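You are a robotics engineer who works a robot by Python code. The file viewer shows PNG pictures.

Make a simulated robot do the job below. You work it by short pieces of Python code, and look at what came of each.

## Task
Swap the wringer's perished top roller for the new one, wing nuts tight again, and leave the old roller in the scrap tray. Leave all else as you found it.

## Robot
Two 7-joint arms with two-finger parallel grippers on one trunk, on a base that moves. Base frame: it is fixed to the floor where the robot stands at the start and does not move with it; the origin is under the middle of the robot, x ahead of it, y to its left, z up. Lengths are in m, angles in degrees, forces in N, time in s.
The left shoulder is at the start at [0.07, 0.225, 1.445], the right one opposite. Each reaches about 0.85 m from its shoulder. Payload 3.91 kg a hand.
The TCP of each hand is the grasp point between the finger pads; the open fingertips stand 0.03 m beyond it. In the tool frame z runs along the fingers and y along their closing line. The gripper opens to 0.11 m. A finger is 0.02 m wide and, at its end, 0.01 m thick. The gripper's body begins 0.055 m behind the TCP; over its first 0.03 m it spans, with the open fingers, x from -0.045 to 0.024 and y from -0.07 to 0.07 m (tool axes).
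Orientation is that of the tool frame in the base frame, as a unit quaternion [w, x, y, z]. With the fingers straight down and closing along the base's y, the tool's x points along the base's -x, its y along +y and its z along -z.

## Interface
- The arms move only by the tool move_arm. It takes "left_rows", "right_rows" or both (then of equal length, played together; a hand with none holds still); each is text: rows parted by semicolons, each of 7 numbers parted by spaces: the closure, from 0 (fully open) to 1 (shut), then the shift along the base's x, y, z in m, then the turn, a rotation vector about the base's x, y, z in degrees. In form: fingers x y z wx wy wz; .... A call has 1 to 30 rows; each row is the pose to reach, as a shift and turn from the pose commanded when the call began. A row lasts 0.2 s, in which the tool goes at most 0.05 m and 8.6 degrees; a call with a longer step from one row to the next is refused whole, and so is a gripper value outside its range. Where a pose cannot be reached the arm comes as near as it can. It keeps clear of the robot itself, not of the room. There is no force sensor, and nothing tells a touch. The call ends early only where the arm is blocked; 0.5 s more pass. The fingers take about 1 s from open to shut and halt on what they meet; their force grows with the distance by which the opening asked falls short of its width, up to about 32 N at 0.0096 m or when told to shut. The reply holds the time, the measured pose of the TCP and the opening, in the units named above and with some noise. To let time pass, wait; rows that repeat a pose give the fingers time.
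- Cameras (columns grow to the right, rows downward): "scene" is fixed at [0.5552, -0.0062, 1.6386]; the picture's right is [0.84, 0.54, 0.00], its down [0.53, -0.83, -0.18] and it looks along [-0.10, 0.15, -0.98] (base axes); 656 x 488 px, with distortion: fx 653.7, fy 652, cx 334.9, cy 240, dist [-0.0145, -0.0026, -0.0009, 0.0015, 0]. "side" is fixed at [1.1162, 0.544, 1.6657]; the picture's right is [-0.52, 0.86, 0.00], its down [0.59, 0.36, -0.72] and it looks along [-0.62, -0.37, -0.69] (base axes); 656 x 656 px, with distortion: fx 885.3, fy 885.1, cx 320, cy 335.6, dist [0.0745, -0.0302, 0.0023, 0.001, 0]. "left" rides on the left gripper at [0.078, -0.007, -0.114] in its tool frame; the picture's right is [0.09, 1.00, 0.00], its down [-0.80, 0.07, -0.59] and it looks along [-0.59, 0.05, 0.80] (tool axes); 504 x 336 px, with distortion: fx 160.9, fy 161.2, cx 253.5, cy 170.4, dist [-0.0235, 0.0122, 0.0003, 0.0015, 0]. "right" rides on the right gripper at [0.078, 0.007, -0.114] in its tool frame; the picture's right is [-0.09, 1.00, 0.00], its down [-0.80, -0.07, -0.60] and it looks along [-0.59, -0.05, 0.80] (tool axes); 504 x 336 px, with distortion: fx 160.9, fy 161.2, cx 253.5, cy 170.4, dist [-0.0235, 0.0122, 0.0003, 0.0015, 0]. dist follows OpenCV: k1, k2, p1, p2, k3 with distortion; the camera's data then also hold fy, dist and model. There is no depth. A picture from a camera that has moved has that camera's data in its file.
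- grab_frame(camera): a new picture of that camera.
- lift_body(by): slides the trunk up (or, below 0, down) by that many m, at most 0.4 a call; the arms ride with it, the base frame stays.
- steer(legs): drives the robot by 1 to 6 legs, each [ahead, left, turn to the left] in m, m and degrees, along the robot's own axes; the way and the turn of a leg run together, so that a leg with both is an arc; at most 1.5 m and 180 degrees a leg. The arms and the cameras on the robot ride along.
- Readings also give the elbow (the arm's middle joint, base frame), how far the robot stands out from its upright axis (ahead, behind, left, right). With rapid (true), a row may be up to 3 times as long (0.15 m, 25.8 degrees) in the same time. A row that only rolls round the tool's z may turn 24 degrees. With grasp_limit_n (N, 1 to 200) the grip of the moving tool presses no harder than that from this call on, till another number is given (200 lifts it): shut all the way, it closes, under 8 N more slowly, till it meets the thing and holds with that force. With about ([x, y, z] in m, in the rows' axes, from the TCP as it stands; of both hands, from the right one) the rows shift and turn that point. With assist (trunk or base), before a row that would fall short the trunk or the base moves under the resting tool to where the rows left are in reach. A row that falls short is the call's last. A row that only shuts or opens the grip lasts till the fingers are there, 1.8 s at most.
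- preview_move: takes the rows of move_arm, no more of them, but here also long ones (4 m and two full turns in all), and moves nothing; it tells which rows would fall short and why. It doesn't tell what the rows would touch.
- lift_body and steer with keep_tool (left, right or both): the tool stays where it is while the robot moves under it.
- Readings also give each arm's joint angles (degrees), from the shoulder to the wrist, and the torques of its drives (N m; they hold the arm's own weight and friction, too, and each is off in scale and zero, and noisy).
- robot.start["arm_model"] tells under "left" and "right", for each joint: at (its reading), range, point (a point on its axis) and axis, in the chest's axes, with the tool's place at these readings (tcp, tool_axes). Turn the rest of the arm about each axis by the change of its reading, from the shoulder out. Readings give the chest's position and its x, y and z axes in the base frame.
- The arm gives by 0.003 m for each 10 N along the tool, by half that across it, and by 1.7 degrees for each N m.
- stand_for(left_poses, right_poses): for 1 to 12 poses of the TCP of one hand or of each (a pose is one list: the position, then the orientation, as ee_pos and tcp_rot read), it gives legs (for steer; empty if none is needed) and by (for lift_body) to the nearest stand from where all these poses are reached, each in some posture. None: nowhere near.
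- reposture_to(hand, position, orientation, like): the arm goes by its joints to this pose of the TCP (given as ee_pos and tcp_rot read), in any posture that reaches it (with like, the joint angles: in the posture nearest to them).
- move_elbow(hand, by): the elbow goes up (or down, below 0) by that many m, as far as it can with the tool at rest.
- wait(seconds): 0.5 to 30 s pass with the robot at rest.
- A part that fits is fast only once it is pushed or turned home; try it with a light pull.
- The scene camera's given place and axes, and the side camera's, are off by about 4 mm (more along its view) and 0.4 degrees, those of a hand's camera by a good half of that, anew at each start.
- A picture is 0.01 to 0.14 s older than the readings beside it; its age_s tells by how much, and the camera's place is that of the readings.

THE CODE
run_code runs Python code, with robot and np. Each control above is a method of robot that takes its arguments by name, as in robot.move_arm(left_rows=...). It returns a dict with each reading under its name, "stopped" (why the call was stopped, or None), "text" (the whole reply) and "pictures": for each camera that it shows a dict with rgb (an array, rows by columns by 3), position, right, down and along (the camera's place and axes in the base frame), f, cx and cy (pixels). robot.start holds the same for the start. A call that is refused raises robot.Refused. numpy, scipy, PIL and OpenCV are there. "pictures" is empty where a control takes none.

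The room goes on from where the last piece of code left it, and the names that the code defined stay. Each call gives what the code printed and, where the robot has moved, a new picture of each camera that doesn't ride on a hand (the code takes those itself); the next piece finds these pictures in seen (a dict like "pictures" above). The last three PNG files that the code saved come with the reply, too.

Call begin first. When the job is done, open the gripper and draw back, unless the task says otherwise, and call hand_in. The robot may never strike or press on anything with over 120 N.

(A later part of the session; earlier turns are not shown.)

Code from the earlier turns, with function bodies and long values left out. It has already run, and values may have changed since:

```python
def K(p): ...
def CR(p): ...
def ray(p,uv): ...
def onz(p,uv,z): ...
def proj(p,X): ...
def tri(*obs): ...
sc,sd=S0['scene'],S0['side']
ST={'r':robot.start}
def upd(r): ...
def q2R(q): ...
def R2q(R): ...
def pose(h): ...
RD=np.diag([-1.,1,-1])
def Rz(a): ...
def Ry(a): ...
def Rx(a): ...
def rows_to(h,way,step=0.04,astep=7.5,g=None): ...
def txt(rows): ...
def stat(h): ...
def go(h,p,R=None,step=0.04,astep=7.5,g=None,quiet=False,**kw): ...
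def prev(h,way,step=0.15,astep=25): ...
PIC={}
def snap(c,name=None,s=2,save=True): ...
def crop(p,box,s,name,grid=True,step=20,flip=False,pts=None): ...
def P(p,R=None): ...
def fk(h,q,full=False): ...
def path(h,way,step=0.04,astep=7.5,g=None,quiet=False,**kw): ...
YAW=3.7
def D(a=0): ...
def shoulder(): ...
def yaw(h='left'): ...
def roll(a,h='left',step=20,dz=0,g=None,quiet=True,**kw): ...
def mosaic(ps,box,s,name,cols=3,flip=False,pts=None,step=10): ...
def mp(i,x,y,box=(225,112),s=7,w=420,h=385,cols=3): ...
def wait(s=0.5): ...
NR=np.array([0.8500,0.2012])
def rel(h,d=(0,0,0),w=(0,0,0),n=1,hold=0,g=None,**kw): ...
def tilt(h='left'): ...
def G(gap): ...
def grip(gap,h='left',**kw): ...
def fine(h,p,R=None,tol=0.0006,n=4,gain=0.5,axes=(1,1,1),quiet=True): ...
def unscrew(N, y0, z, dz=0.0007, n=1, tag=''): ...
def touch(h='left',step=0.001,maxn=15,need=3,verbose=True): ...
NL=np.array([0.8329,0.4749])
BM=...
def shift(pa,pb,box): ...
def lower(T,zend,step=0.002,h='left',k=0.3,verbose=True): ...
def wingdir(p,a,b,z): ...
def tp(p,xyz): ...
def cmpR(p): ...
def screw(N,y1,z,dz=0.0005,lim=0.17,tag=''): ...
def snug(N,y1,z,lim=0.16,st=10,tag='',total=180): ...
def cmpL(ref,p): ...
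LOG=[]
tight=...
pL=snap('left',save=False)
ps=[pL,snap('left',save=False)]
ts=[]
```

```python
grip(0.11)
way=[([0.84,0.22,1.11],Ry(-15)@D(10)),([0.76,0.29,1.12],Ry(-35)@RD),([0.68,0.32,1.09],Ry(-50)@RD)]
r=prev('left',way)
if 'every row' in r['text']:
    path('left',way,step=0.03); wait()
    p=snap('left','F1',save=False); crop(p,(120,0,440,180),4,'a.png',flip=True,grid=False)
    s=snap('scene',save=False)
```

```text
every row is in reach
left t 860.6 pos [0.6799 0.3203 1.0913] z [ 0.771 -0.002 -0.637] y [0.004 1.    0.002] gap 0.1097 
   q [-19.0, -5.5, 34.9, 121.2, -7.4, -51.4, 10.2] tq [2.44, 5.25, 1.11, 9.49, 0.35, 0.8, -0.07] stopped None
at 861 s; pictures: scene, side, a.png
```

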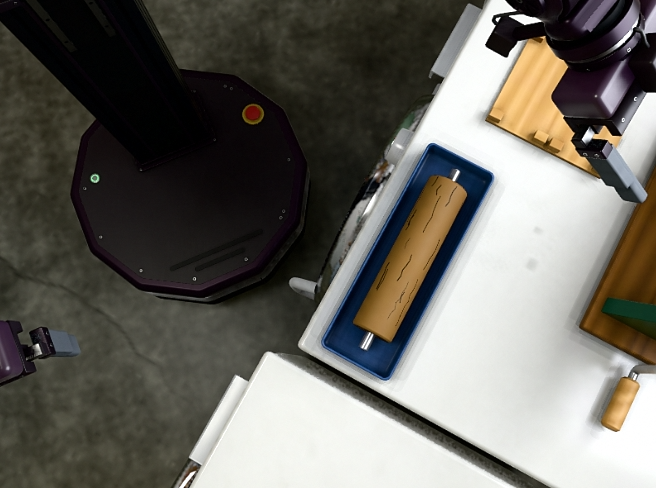

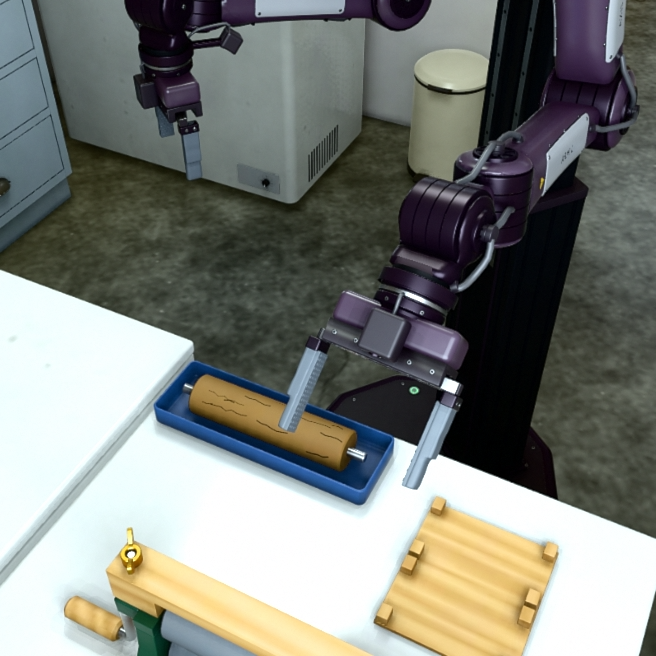

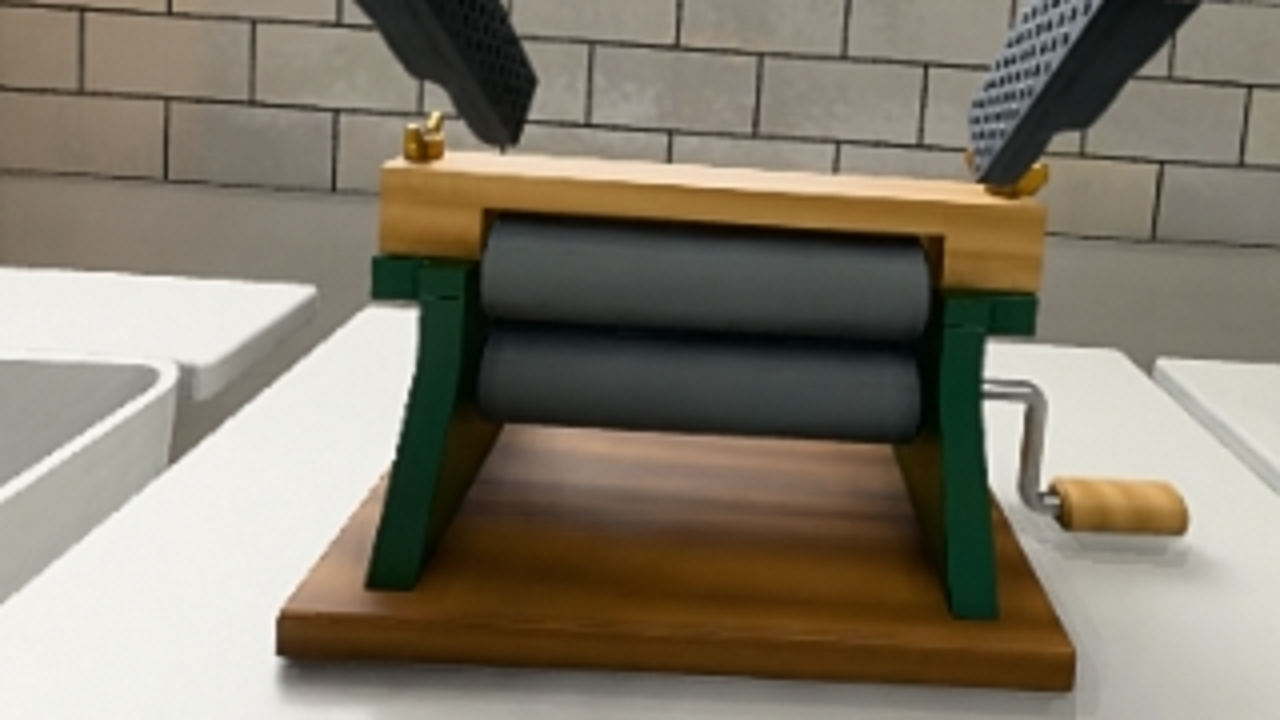

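```python
way=[([0.62,0.25,1.08],Rz(-15)@Ry(-40)@RD),([0.59,0.15,1.07],Rz(-30)@Ry(-30)@RD)]
r=prev('left',way)
if 'every row' in r['text']: path('left',way,step=0.03)
wait(1)
s=snap('side',save=False)
for nm,b in {'tray':(345,470,398,506),'cradle':(425,492,560,565),'frame':(112,596,150,645),'crank':(60,592,125,642)}.items(): print(nm,shift(sd,s,b))
print('right nut',shift(PIC['Rdone'],s,(115,524,146,578)))
```

```text
every row is in reach
left t 863.8 pos [0.59   0.1524 1.0698] z [ 0.431 -0.25  -0.867] y [ 0.502  0.865 -0.   ] gap 0.1097 
   q [-15.7, -8.2, 20.7, 124.3, -31.2, -76.0, 14.0] tq [4.48, 0.98, -0.19, 8.7, 0.16, 0.41, -0.06] stopped None
tray (-0.40000000000000036, -0.20000000000000018, 0.976)
cradle (-0.40000000000000036, -0.20000000000000018, 0.981)
frame (0.0, 0.40000000000000036, 0.982)
crank (0.0, 0.0, 0.99)
right nut (0.0, 0.0, 0.999)
at 865 s; pictures: scene, side
```

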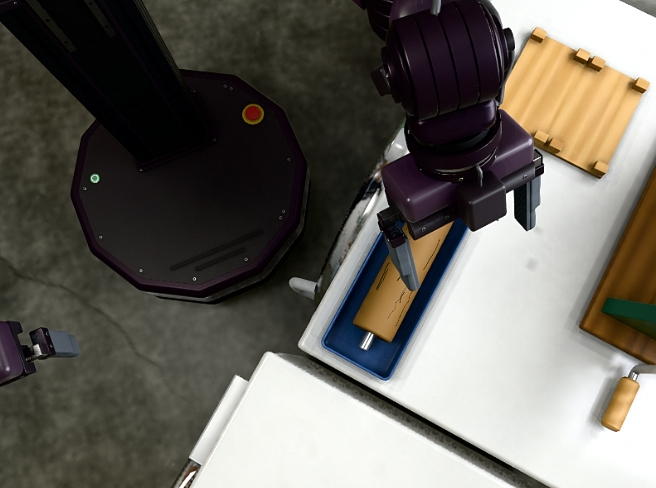

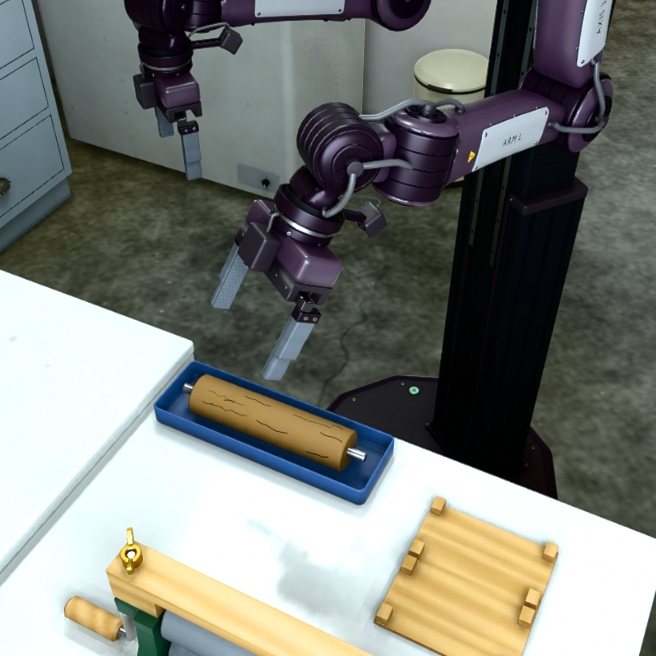

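Request:
hand_in()

```text
Handed in.
```

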